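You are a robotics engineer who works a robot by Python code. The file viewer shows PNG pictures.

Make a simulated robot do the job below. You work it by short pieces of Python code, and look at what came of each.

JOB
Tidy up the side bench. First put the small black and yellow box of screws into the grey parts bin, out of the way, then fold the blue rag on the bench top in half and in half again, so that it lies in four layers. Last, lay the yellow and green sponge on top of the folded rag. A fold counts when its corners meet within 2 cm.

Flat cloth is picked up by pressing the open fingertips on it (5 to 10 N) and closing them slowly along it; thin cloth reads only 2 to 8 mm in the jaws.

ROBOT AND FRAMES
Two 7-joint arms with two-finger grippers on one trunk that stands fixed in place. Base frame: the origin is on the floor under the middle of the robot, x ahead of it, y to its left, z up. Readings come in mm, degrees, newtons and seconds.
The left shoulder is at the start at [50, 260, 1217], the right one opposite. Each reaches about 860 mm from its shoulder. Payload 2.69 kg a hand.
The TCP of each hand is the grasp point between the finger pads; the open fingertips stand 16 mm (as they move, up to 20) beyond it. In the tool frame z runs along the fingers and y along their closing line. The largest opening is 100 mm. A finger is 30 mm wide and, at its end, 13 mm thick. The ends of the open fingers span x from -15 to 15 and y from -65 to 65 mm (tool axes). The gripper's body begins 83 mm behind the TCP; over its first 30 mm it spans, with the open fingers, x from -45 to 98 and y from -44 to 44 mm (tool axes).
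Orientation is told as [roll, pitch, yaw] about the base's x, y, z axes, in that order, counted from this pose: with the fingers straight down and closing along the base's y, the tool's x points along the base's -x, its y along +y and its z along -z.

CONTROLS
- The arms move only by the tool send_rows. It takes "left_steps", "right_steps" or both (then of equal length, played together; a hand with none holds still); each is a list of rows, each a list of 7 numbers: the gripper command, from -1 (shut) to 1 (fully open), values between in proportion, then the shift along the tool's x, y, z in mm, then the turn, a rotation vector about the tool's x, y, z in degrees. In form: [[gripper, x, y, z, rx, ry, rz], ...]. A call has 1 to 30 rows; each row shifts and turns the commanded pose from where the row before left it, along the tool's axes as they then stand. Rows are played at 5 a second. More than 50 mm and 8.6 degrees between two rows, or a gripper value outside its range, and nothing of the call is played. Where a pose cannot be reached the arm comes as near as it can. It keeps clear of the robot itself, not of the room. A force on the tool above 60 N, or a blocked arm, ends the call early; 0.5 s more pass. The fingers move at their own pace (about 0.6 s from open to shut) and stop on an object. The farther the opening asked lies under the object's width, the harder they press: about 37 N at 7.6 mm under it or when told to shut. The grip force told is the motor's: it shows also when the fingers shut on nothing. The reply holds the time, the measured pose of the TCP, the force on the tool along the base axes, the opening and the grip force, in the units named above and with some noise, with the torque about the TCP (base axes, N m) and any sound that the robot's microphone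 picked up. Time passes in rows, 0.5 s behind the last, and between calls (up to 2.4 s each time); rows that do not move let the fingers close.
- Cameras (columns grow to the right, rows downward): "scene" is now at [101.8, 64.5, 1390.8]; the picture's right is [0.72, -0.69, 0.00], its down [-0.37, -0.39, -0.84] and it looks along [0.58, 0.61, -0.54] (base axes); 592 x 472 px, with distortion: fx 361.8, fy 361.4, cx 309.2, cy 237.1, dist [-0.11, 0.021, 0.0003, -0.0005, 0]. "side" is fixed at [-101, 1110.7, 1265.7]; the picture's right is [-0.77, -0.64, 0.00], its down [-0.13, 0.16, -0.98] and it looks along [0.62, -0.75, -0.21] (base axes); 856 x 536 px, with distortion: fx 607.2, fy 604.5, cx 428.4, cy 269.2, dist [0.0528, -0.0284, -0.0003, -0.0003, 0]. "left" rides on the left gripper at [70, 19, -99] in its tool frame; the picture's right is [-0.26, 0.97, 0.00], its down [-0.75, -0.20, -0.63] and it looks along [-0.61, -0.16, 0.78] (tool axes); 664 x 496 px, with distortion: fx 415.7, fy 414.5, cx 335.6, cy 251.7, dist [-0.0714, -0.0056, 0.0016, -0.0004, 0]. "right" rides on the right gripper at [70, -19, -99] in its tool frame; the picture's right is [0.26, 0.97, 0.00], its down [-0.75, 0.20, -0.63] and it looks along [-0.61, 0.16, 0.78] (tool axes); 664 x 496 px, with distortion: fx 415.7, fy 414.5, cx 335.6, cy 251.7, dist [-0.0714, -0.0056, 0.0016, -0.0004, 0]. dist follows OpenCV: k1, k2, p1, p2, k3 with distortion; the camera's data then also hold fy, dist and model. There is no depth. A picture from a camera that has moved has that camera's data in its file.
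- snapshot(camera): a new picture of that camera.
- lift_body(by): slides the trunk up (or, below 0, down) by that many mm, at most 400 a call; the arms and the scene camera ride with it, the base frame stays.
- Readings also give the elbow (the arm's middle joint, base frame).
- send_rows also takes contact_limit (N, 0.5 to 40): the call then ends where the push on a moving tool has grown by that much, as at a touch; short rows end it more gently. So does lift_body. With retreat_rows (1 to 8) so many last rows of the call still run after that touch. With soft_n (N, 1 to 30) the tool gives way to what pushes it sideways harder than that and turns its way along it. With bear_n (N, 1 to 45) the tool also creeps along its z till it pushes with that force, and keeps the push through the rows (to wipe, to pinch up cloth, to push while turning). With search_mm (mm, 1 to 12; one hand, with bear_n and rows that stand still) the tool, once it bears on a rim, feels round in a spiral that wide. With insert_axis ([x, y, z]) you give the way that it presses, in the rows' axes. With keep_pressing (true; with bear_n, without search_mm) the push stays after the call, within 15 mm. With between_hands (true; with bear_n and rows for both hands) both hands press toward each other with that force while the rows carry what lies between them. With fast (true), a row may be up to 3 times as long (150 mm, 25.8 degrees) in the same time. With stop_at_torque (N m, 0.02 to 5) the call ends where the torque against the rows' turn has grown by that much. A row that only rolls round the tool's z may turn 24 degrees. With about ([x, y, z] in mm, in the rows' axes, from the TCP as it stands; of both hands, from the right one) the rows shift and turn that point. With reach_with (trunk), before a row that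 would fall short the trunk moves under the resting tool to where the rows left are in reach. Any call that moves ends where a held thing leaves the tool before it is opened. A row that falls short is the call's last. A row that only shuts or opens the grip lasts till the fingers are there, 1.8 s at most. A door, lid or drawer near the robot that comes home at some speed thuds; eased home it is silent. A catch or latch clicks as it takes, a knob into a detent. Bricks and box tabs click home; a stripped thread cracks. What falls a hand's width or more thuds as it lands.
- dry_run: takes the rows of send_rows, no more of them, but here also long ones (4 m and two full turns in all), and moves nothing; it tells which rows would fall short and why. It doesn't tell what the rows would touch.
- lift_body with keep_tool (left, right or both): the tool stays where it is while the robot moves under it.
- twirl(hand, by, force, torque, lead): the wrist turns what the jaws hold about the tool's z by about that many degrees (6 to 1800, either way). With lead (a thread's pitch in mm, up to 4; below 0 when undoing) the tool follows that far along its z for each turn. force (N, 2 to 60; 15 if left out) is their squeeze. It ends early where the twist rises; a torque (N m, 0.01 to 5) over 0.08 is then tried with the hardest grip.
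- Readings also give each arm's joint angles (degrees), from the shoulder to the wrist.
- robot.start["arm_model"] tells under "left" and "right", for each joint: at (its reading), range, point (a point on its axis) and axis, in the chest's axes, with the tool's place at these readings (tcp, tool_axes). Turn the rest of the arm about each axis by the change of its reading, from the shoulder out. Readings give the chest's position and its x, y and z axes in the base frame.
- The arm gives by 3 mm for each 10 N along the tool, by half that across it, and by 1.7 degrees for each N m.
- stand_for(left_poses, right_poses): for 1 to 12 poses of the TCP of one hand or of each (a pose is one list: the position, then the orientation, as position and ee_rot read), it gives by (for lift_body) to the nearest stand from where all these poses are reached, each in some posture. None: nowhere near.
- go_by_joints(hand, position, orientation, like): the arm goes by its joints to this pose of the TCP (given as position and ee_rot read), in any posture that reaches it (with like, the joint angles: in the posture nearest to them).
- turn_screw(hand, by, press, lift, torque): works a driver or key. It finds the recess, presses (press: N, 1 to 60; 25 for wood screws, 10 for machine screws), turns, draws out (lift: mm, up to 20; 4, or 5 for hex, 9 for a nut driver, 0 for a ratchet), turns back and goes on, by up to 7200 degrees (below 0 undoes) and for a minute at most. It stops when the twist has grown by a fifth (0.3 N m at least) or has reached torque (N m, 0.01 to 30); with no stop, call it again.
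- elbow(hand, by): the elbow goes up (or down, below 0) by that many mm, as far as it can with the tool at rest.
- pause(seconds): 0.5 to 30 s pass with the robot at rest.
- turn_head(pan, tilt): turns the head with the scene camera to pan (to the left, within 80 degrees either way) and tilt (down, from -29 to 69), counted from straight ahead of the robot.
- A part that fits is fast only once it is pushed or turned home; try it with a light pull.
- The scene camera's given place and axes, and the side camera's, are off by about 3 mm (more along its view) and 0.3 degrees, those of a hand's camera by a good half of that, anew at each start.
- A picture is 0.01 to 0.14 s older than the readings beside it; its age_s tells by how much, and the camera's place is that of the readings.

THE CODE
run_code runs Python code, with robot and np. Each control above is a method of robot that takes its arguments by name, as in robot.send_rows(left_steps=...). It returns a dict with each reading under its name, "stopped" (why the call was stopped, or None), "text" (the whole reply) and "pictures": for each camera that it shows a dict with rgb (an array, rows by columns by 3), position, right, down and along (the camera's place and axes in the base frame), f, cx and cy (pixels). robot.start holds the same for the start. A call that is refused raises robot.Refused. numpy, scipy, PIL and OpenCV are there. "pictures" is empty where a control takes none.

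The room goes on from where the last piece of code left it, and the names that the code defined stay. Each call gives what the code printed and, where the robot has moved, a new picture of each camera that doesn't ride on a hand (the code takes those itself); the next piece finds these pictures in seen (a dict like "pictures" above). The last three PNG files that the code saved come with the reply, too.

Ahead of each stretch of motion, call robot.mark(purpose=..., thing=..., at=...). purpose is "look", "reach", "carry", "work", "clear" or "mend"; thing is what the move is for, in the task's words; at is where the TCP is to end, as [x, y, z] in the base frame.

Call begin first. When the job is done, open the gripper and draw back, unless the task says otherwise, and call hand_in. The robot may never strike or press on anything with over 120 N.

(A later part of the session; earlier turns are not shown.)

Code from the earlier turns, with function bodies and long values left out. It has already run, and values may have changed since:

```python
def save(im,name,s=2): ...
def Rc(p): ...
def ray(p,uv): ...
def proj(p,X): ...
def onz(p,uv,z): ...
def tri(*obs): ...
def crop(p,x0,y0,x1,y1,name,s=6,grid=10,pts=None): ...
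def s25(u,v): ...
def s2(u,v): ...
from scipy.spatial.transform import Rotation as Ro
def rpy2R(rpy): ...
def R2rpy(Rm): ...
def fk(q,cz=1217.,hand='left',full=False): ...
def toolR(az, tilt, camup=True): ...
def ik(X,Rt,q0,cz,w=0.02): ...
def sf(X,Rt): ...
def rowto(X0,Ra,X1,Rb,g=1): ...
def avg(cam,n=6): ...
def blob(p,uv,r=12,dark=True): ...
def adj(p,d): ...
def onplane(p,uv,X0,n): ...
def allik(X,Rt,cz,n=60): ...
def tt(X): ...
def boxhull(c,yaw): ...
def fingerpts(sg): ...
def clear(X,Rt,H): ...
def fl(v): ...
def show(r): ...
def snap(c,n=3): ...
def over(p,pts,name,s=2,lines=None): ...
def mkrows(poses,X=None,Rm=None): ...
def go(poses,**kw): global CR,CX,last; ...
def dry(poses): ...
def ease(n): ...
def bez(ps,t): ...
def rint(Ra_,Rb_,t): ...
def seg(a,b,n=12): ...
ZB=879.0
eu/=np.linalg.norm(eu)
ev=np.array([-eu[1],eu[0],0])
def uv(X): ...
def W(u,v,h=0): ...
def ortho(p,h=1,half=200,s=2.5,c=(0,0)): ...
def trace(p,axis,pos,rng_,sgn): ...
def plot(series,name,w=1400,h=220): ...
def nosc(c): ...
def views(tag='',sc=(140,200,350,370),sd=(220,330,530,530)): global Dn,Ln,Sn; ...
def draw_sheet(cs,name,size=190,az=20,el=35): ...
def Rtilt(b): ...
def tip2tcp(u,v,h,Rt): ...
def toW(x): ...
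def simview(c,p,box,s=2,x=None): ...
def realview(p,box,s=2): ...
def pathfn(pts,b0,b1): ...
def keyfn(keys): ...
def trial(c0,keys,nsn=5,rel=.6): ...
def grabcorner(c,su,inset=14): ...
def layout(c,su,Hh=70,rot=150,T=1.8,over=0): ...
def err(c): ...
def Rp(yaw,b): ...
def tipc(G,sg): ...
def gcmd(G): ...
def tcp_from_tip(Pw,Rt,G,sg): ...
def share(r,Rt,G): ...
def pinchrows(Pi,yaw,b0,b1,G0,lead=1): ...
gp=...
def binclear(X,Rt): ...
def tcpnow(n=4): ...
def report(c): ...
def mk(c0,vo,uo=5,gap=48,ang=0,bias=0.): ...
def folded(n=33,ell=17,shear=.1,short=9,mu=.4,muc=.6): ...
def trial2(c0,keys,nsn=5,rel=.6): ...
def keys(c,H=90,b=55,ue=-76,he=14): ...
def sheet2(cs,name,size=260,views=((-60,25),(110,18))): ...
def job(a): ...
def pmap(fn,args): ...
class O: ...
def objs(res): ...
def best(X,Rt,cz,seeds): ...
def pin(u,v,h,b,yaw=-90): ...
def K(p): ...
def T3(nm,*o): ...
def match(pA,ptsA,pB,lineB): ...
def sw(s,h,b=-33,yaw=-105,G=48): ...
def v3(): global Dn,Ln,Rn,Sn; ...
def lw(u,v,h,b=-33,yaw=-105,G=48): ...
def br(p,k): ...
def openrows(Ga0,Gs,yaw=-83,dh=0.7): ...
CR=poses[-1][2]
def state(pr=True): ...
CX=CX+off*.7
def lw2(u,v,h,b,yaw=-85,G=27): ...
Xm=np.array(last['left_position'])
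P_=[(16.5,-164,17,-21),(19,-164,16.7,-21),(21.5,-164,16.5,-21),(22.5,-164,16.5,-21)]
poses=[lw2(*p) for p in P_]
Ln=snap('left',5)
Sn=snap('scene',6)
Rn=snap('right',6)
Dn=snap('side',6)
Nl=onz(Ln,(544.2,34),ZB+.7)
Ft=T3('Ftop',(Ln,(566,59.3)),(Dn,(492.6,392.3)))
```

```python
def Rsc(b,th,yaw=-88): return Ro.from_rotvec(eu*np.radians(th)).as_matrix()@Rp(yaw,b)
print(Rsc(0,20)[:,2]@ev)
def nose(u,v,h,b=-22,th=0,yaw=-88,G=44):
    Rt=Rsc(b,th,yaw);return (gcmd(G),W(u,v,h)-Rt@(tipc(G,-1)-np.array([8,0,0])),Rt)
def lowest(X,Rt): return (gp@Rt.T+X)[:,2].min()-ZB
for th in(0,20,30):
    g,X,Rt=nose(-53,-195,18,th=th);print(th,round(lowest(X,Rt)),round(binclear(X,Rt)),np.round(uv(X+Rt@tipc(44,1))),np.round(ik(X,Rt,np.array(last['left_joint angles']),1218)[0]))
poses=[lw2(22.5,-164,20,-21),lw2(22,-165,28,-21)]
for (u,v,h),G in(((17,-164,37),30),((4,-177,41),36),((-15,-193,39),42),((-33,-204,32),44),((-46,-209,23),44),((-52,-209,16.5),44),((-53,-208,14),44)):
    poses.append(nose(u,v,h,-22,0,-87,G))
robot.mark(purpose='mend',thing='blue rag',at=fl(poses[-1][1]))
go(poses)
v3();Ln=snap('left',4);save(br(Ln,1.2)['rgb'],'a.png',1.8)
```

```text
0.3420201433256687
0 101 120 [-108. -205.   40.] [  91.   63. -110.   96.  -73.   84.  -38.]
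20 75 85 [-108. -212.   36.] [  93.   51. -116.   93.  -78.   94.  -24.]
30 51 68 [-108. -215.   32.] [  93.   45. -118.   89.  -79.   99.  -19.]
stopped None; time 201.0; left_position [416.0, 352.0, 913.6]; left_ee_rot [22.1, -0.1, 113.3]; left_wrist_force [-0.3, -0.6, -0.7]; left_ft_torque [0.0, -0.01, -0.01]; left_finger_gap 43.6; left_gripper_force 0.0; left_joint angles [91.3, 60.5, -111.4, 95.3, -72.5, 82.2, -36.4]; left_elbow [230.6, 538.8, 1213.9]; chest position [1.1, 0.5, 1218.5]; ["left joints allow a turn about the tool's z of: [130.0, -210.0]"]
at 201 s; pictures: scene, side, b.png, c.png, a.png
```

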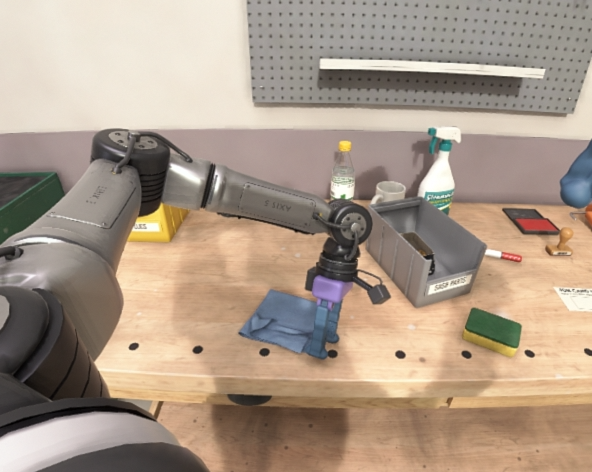

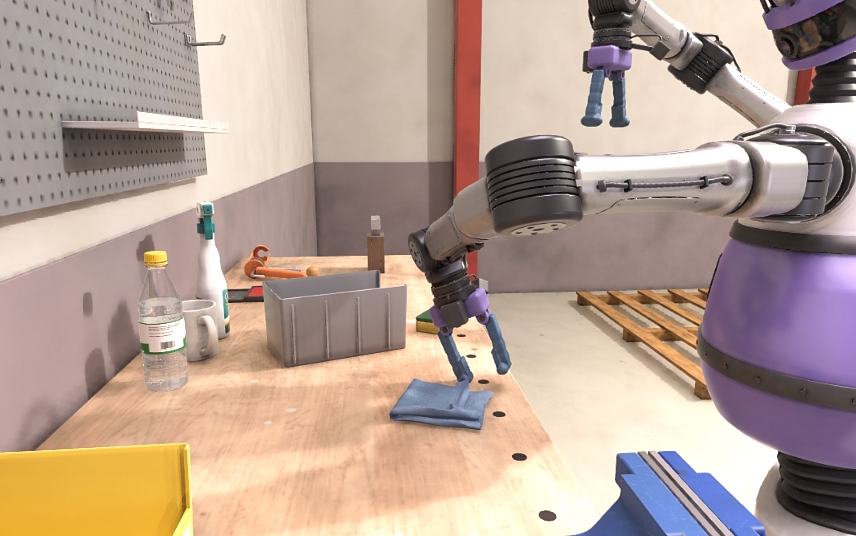

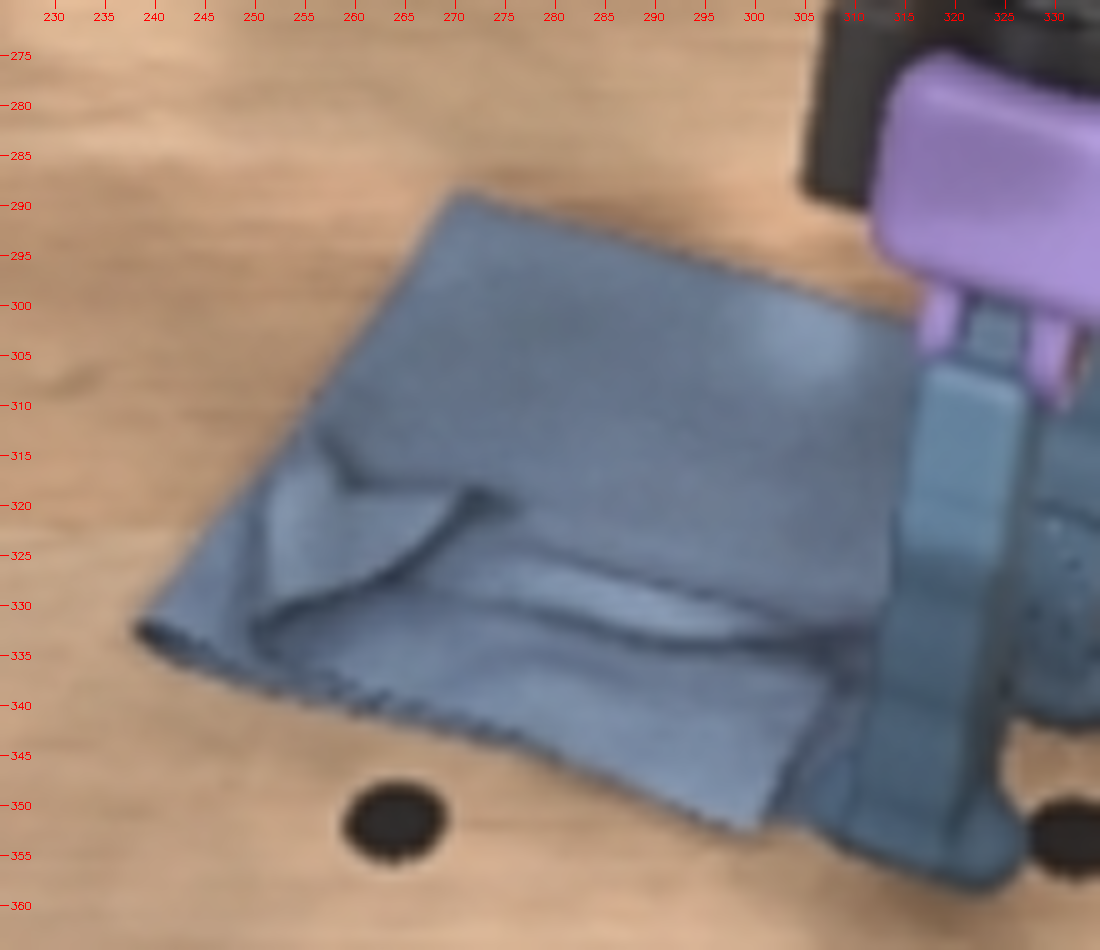

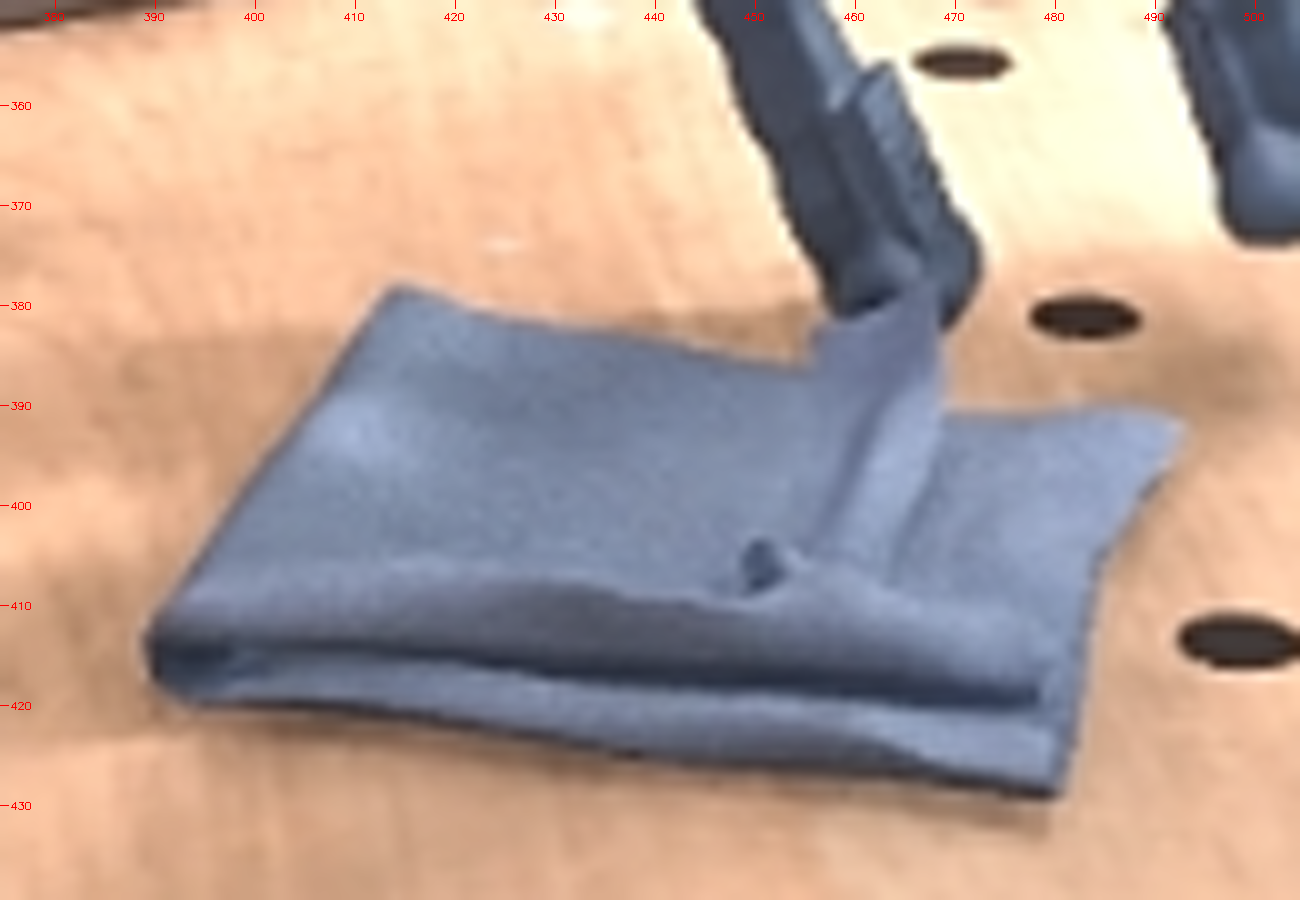

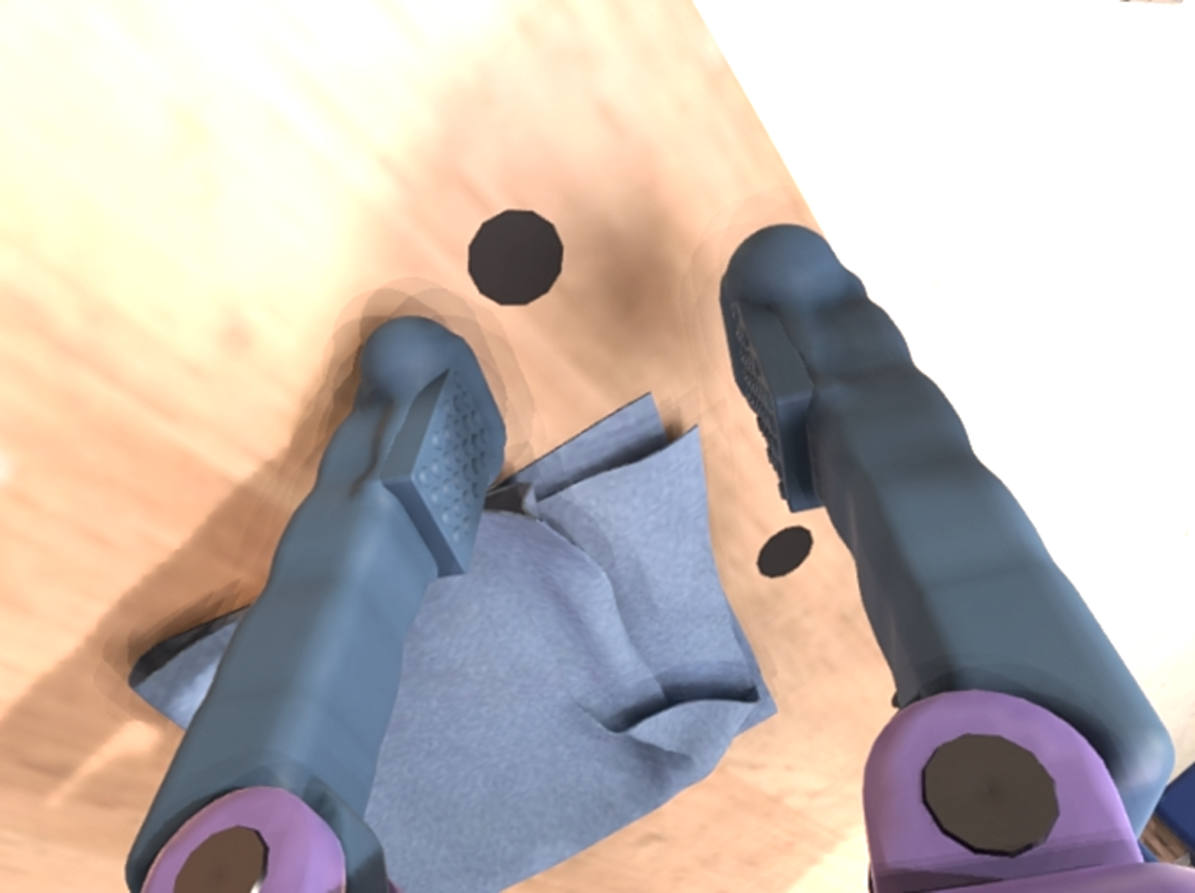

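```python
Xm=np.array(last['left_position']);print(uv(Xm+CR@(tipc(44,-1)-[8,0,0])),uv(CX+CR@(tipc(44,-1)-[8,0,0])))
for p in((455.6,382),(461,381),(464,379.6),(467.5,377.3)):
    o,d_=ray(Dn,p);t_=(-192-uv(o)[1])/(d_@ev);print(p,np.round(uv(o+d_*t_),1))
CX=CX+(Xm-CX)*.6
P_=[(-54.5,-205,11,0),(-55,-201,10.3,0),(-55,-198,10.3,1),(-55,-196.5,12.3,7),(-54.7,-195.2,14.5,14),(-54.3,-193.8,16.7,20),(-54,-192.3,19,25),(-54,-191,21,26)]
poses=[nose(u,v,h,-22,th,-87) for u,v,h,th in P_]
for g,X,Rt in poses: print(np.round(uv(X+Rt@(tipc(44,-1)+[8,0,0])),1),round(lowest(X,Rt)),round(binclear(X,Rt)))
robot.mark(purpose='mend',thing='blue rag',at=fl(poses[-1][1]))
go(poses)
v3();Ln=snap('left',4);save(br(Ln,1.2)['rgb'],'a.png',1.8)
```

```text
[ -52.9 -207.9   12.3] [ -53. -208.   14.]
(455.6, 382) [ -40.8 -192.     9.8]
(461, 381) [ -49.6 -192.    12.7]
(464, 379.6) [ -54.5 -192.    15.7]
(467.5, 377.3) [ -60.1 -192.    20.3]
[ -53.7 -221.    11. ] 94 112
[ -54.2 -217.    10.3] 93 115
[ -54.2 -214.    10. ] 92 115
[ -54.2 -212.4   10.4] 88 105
[ -53.9 -210.7   10.6] 83 95
[ -53.5 -208.8   11.2] 74 87
[ -53.2 -206.8   12.2] 64 79
[ -53.2 -205.4   14. ] 64 79
stopped None; time 203.1; left_position [411.8, 360.6, 915.2]; left_ee_rot [20.3, -26.0, 114.2]; left_wrist_force [-0.9, 0.7, -0.4]; left_ft_torque [-0.01, 0.0, -0.01]; left_finger_gap 43.6; left_gripper_force 0.1; left_joint angles [94.8, 47.9, -119.0, 92.0, -78.3, 95.8, -20.2]; left_elbow [280.8, 495.9, 1223.5]; chest position [0.0, -0.9, 1215.1]; ["left joints allow a turn about the tool's z of: [150.0, -190.0]"]
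at 203 s; pictures: scene, side, b.png, c.png, a.png
```

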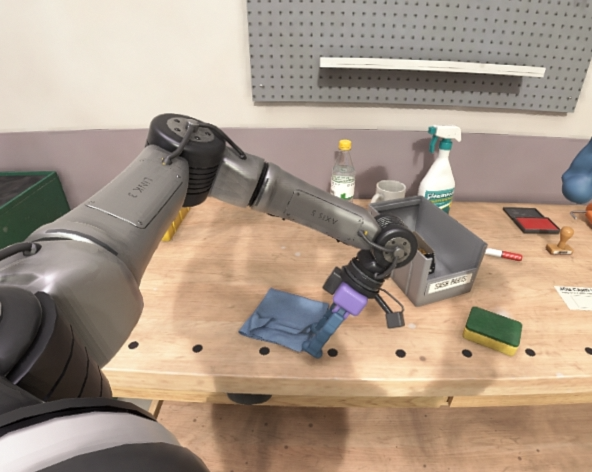

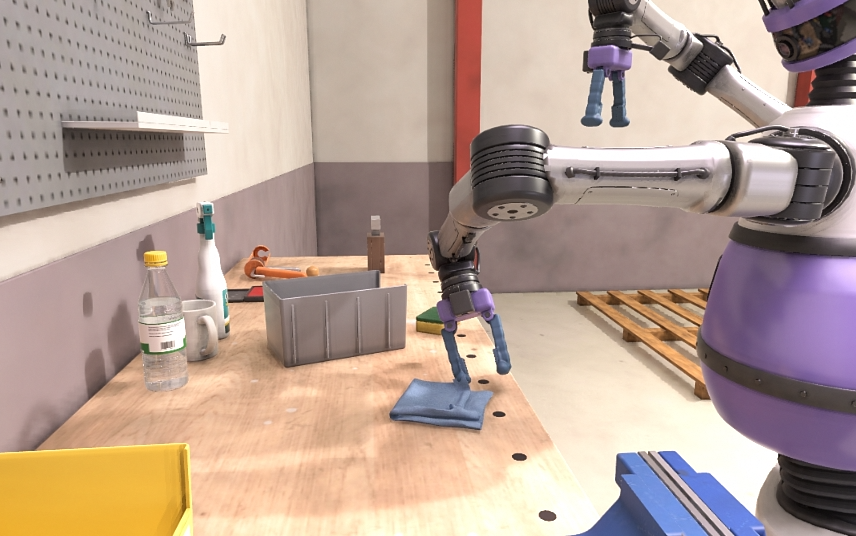

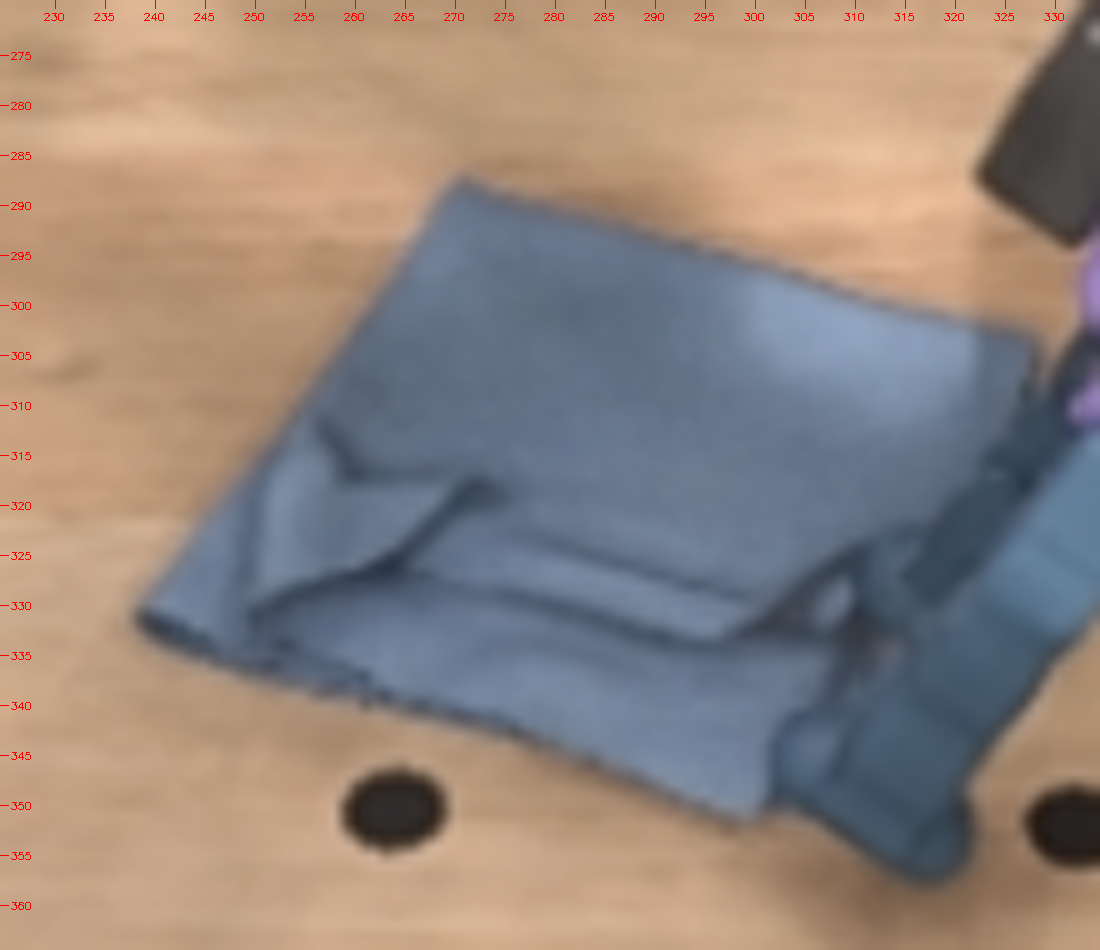

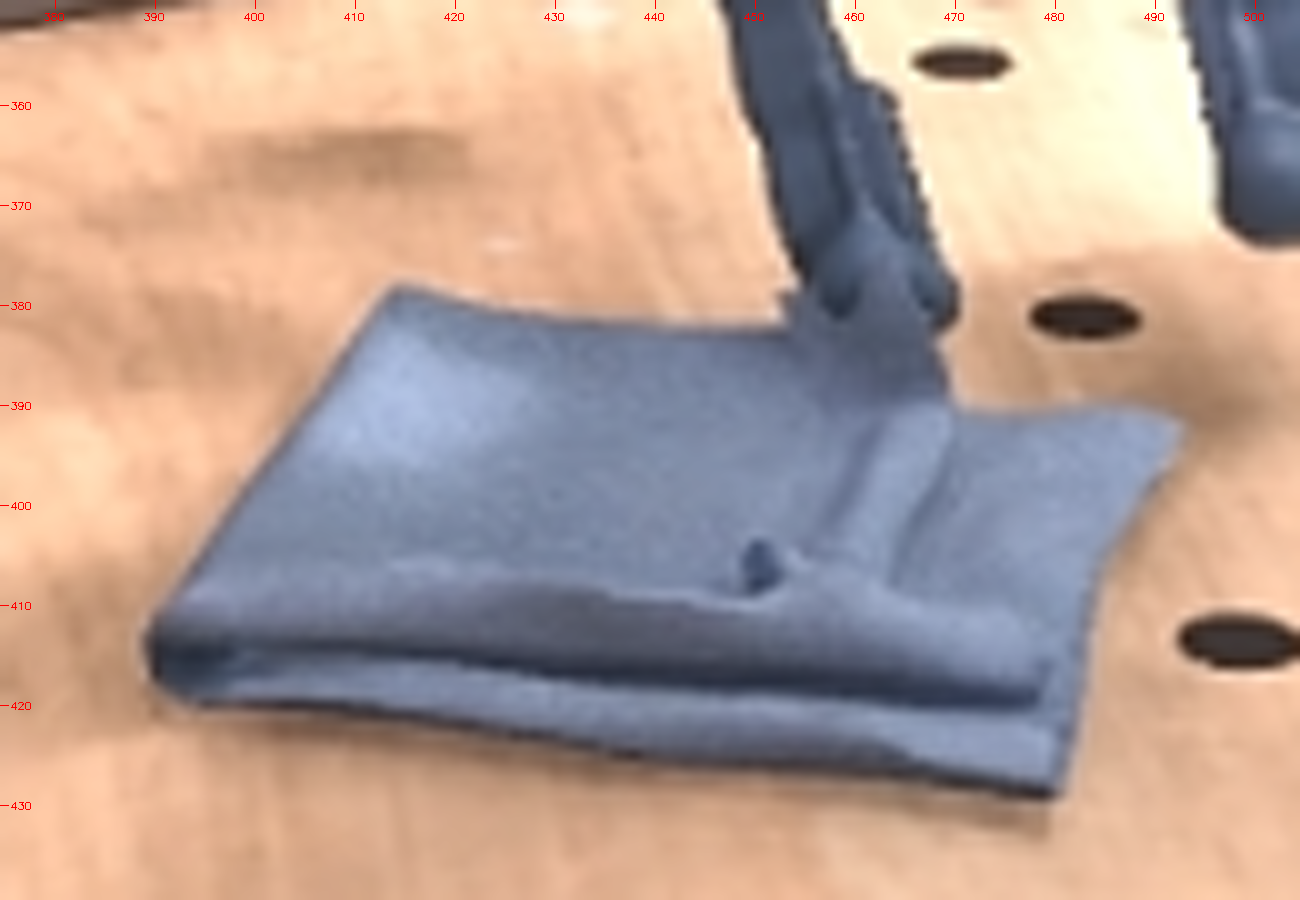

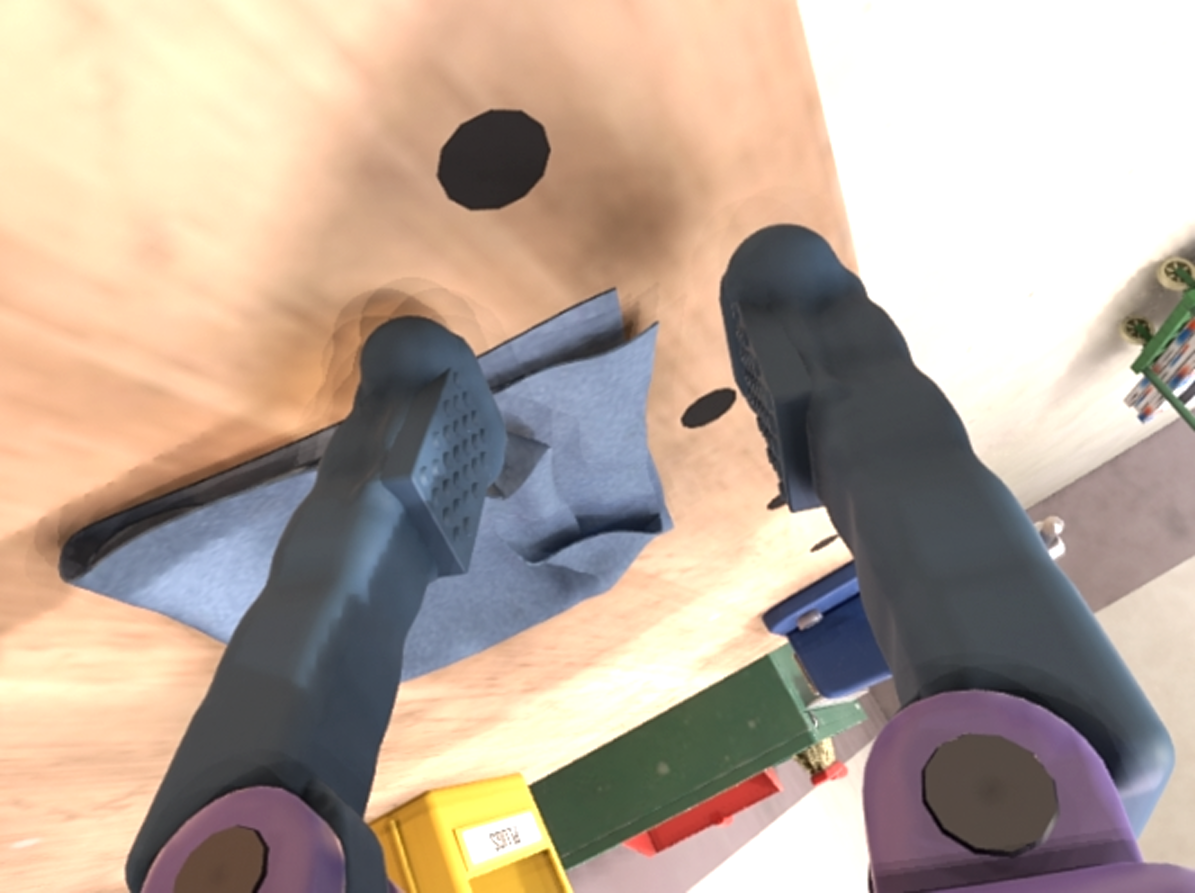

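```python
Sn=snap('scene',6);Rn=snap('right',6);Dn=snap('side',8);Ln=snap('left',5)
crop(br(Dn,1.4),440,358,485,400,'a.png',22,grid=5);crop(br(Ln,1.5),150,160,390,330,'b.png',5);crop(br(Sn,1.5),285,310,330,362,'c.png',18,grid=5)
Xm=np.array(last['left_position']);Pn=Xm+CR@(tipc(44,-1)-[8,0,0]);print(uv(Pn),proj(Dn,Pn),proj(Ln,Pn),proj(Sn,Pn))
```

```text
[ -53.8 -189.5   20.2] [[463.2 377.5]] [[260.  246.6]] [[315.1 328. ]]
at 203 s; pictures: a.png, b.png, c.png
```

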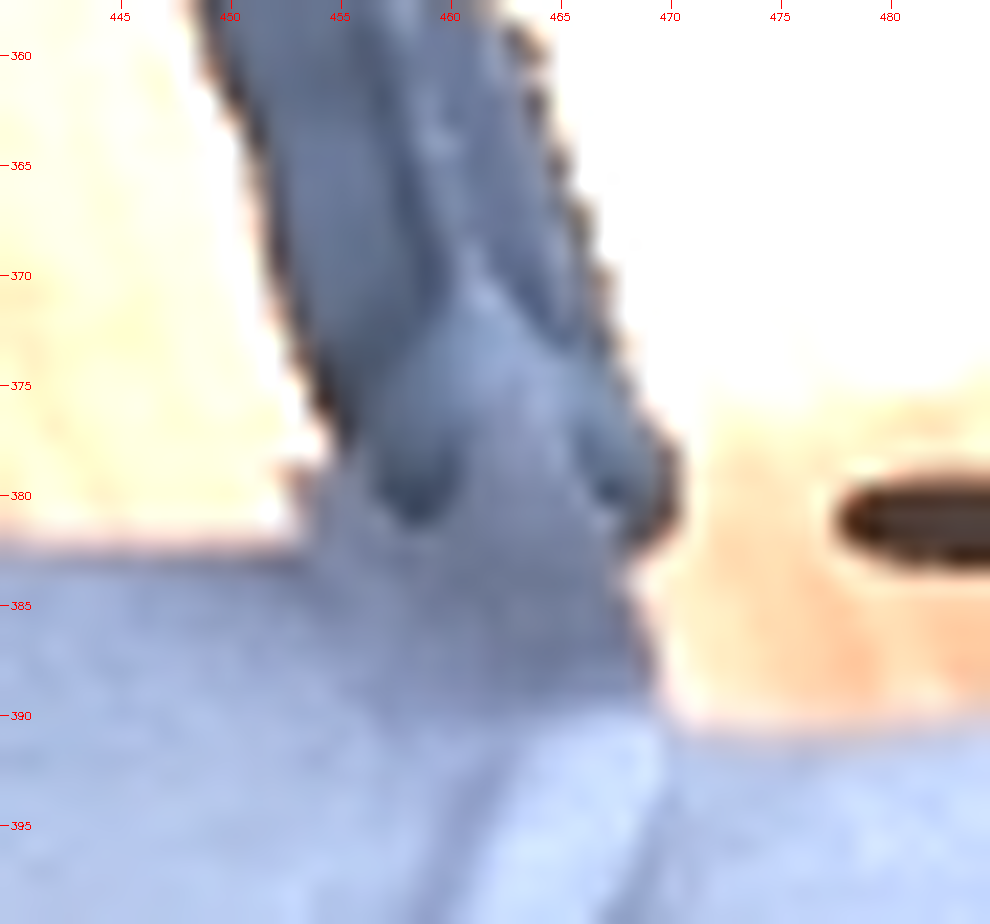

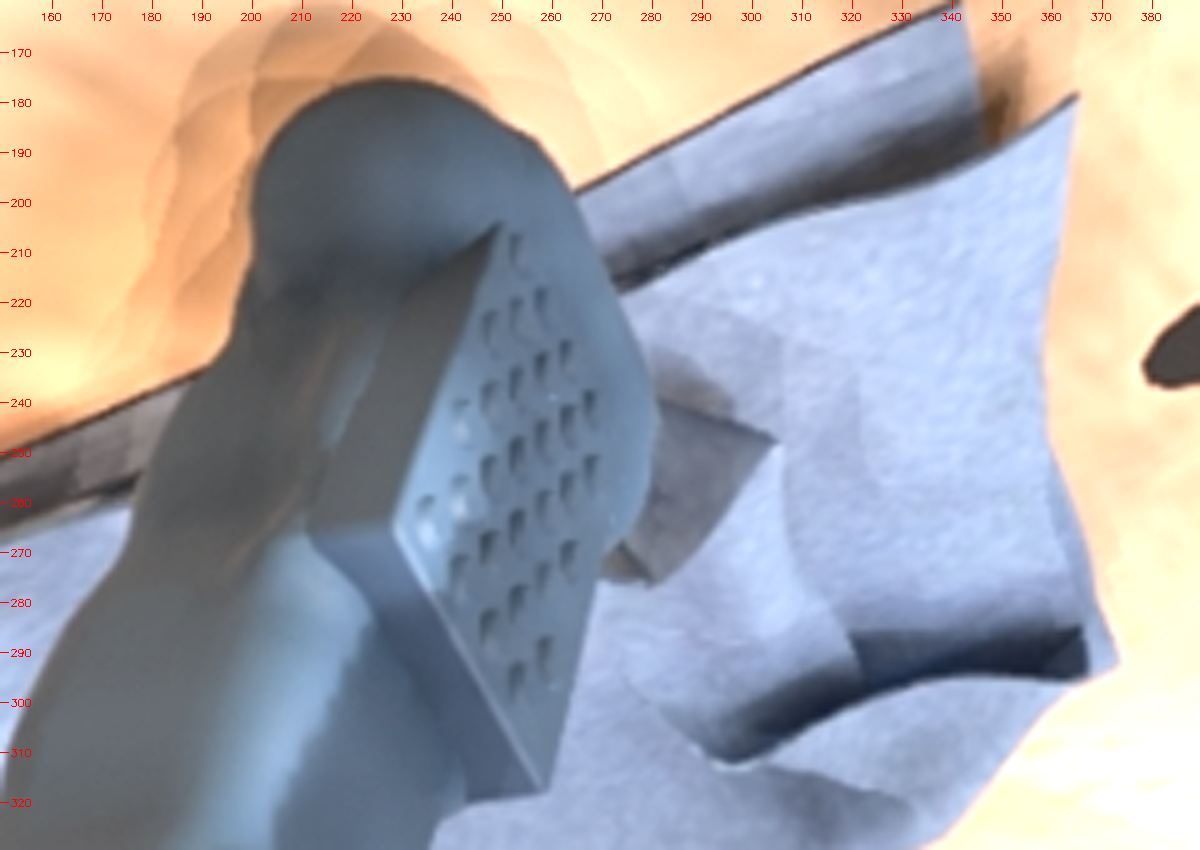

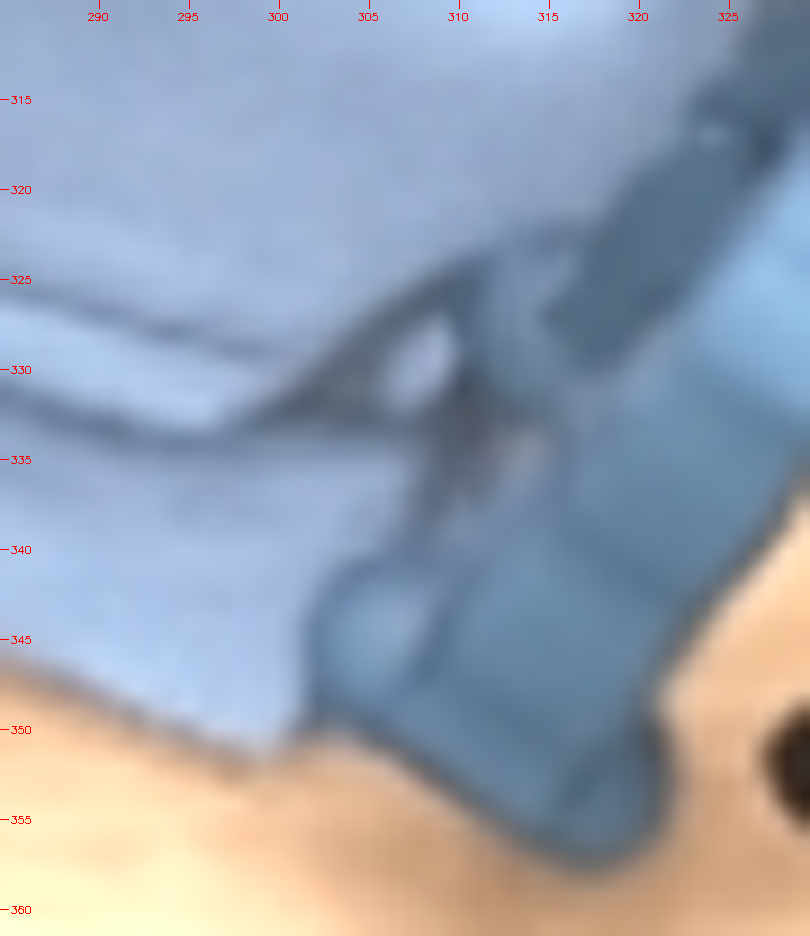

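```python
v3()
```

```text
at 203 s; pictures: a.png, b.png, c.png
```

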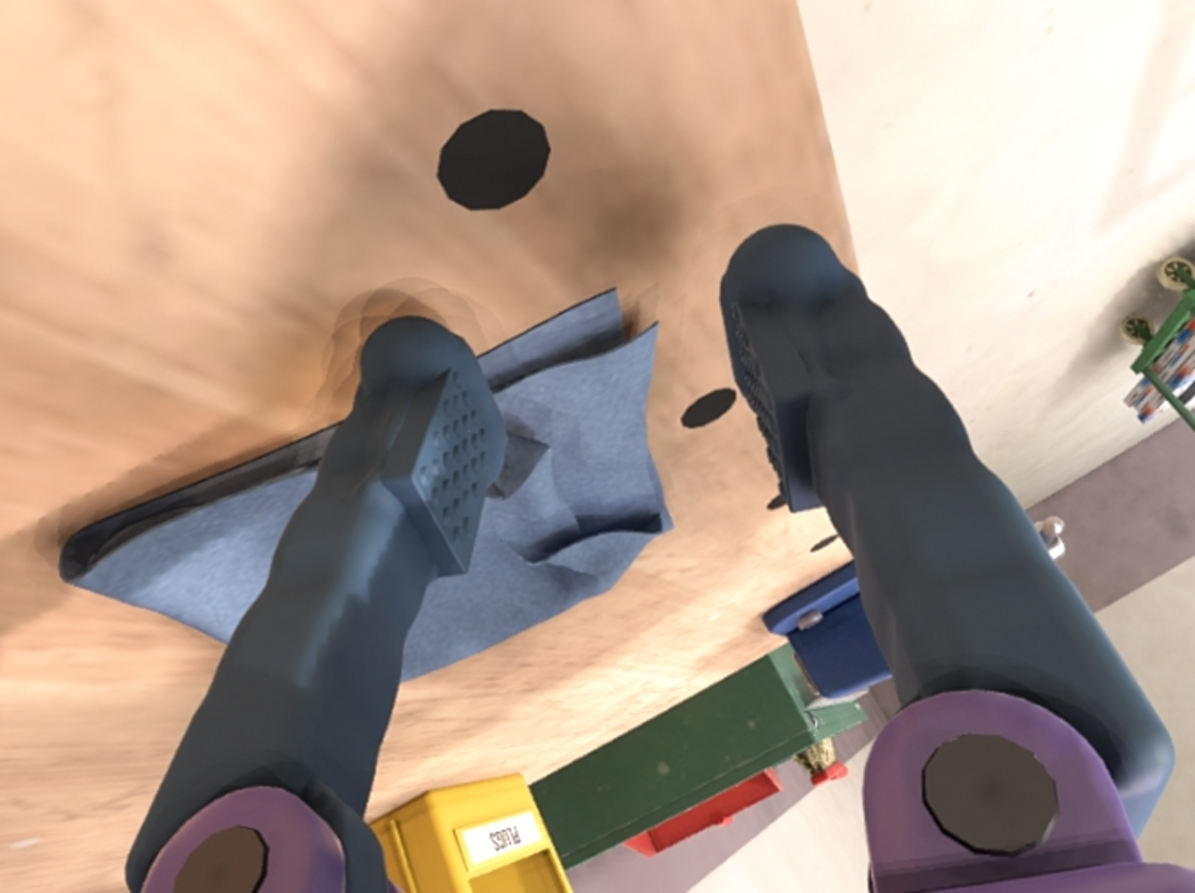

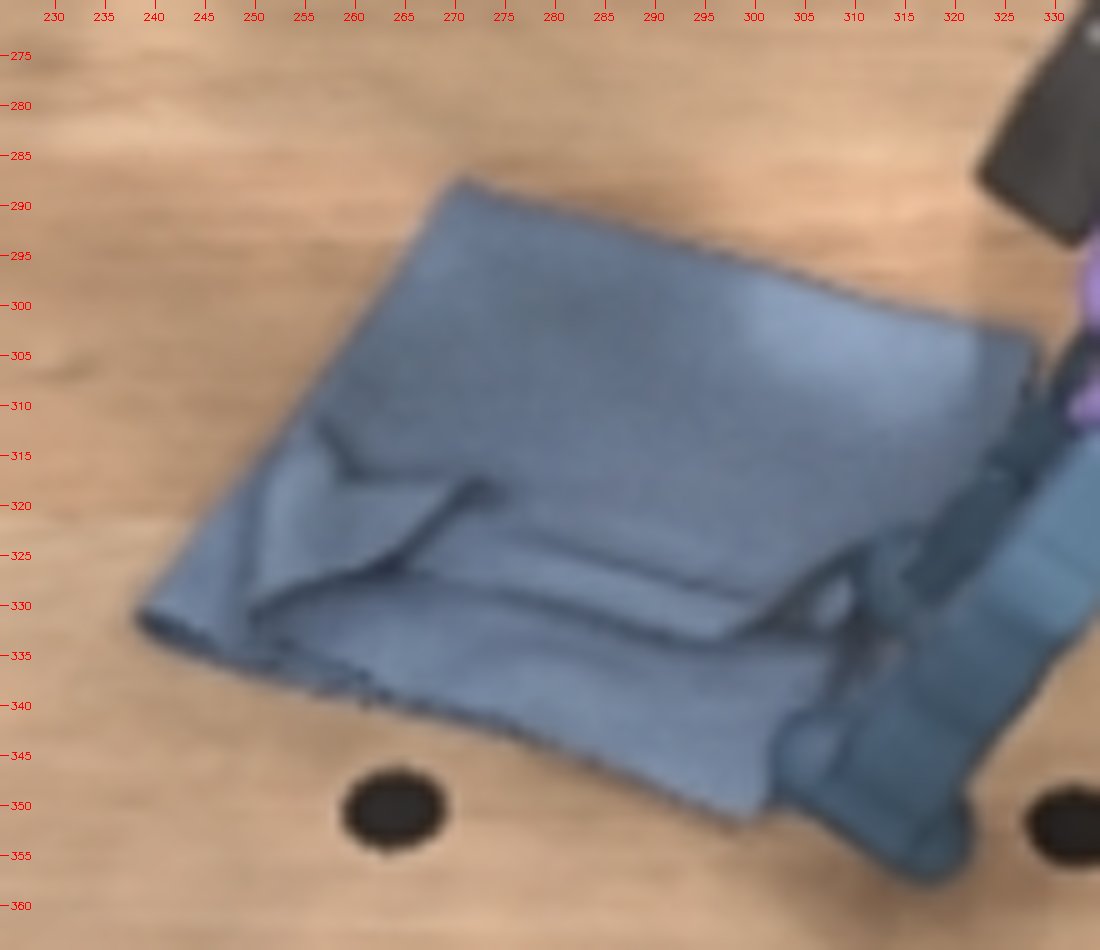

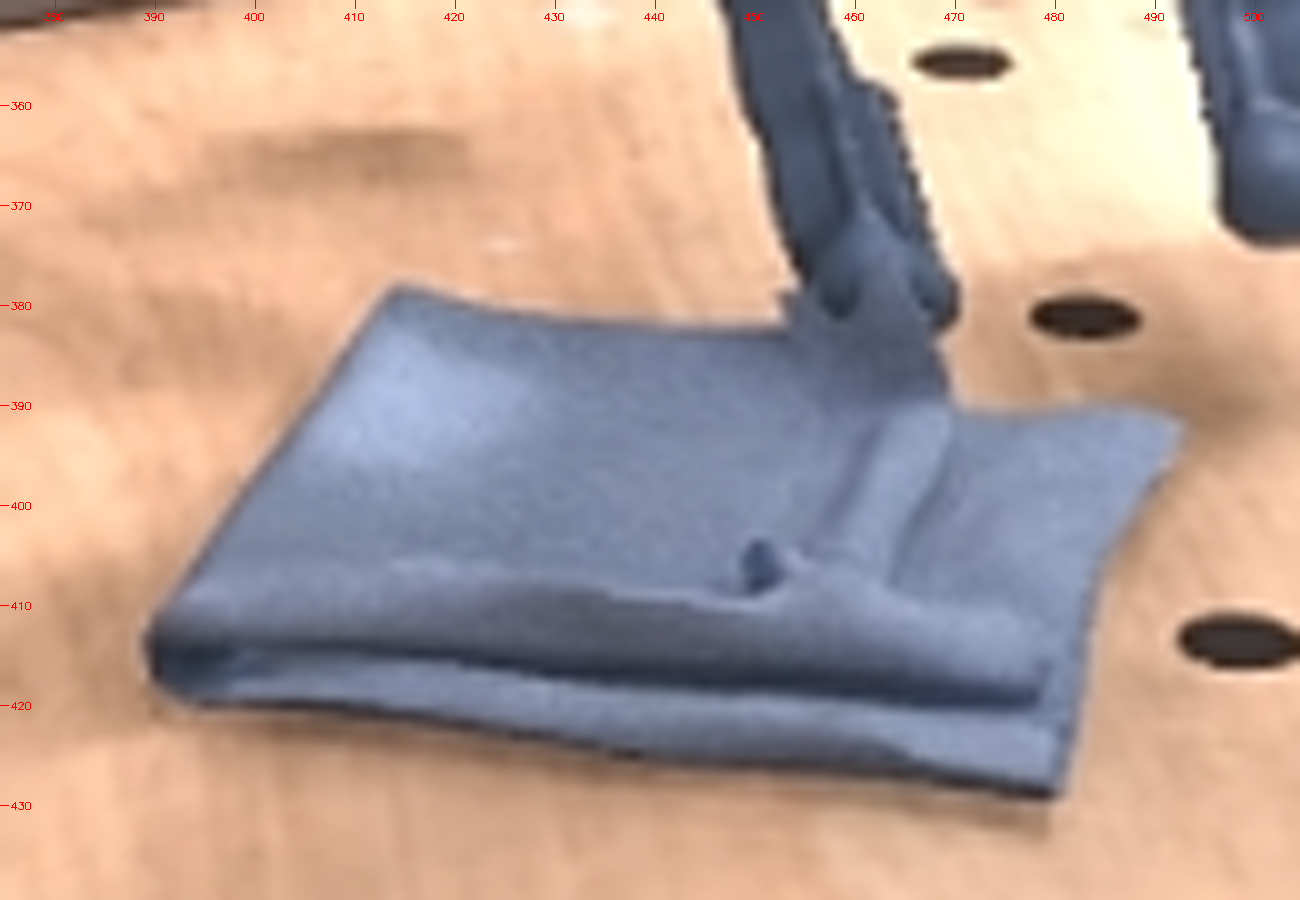

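```python
Ln=snap('left',6);Dn=snap('side',8);Sn=snap('scene',8);Rn=snap('right',8)
crop(br(Ln,1.6),150,150,390,340,'a.png',5,grid=10)
crop(br(Dn,1.3),435,355,500,420,'b.png',16,grid=5)
px=proj(Rn,W(-50,-170,10));print(px)
x,y=np.array(px).ravel().astype(int)[:2]
crop(br(Rn,1.3),max(x-60,0),max(y-50,0),x+60,y+50,'c.png',10,grid=5)
for n,p in dict(L=Ln,D=Dn,S=Sn,R=Rn).items(): print(n,np.round(uv(np.array(p['position'])),0))
print(last['text'])
```

```text
[[593.7 135.5]]
L [ -52. -313.   95.]
D [-294.  676.  385.]
S [-472. -377.  509.]
R [-300. -496.  526.]
time: 203.1
left_position: [411.8, 360.6, 915.2]
left_ee_rot: [20.3, -26.0, 114.2]
left_wrist_force: [-0.9, 0.7, -0.4]
left_ft_torque: [-0.01, 0.0, -0.01]
left_finger_gap: 43.6
left_gripper_force: 0.1
left_joint angles: [94.8, 47.9, -119.0, 92.0, -78.3, 95.8, -20.2]
left_elbow: [280.8, 495.9, 1223.5]
right_position: [375.9, 30.0, 1304.3]
right_ee_rot: [0.0, 0.0, 0.0]
right_wrist_force: [-0.1, 0.2, 0.8]
right_ft_torque: [0.04, 0.02, 0.02]
right_finger_gap: 100.0
right_gripper_force: 0.0
right_joint angles: [126.8, 5.1, -82.8, 79.4, 125.3, -105.0, 81.5]
right_elbow: [313.2, -269.5, 1415.7]
left joints allow a turn about the tool's z of: [150.0, -190.0]
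trunk travel left (down, up): [-277.0, 46.0]
chest position: [0.0, -0.9, 1215.1]
chest axes: [[1.0, 0.0, 0.0], [0.0, 1.0, 0.0], [0.0, 0.0, 1.0]]
head pan, tilt: [46.2, 32.5]
at 203 s; pictures: a.png, b.png, c.png
```

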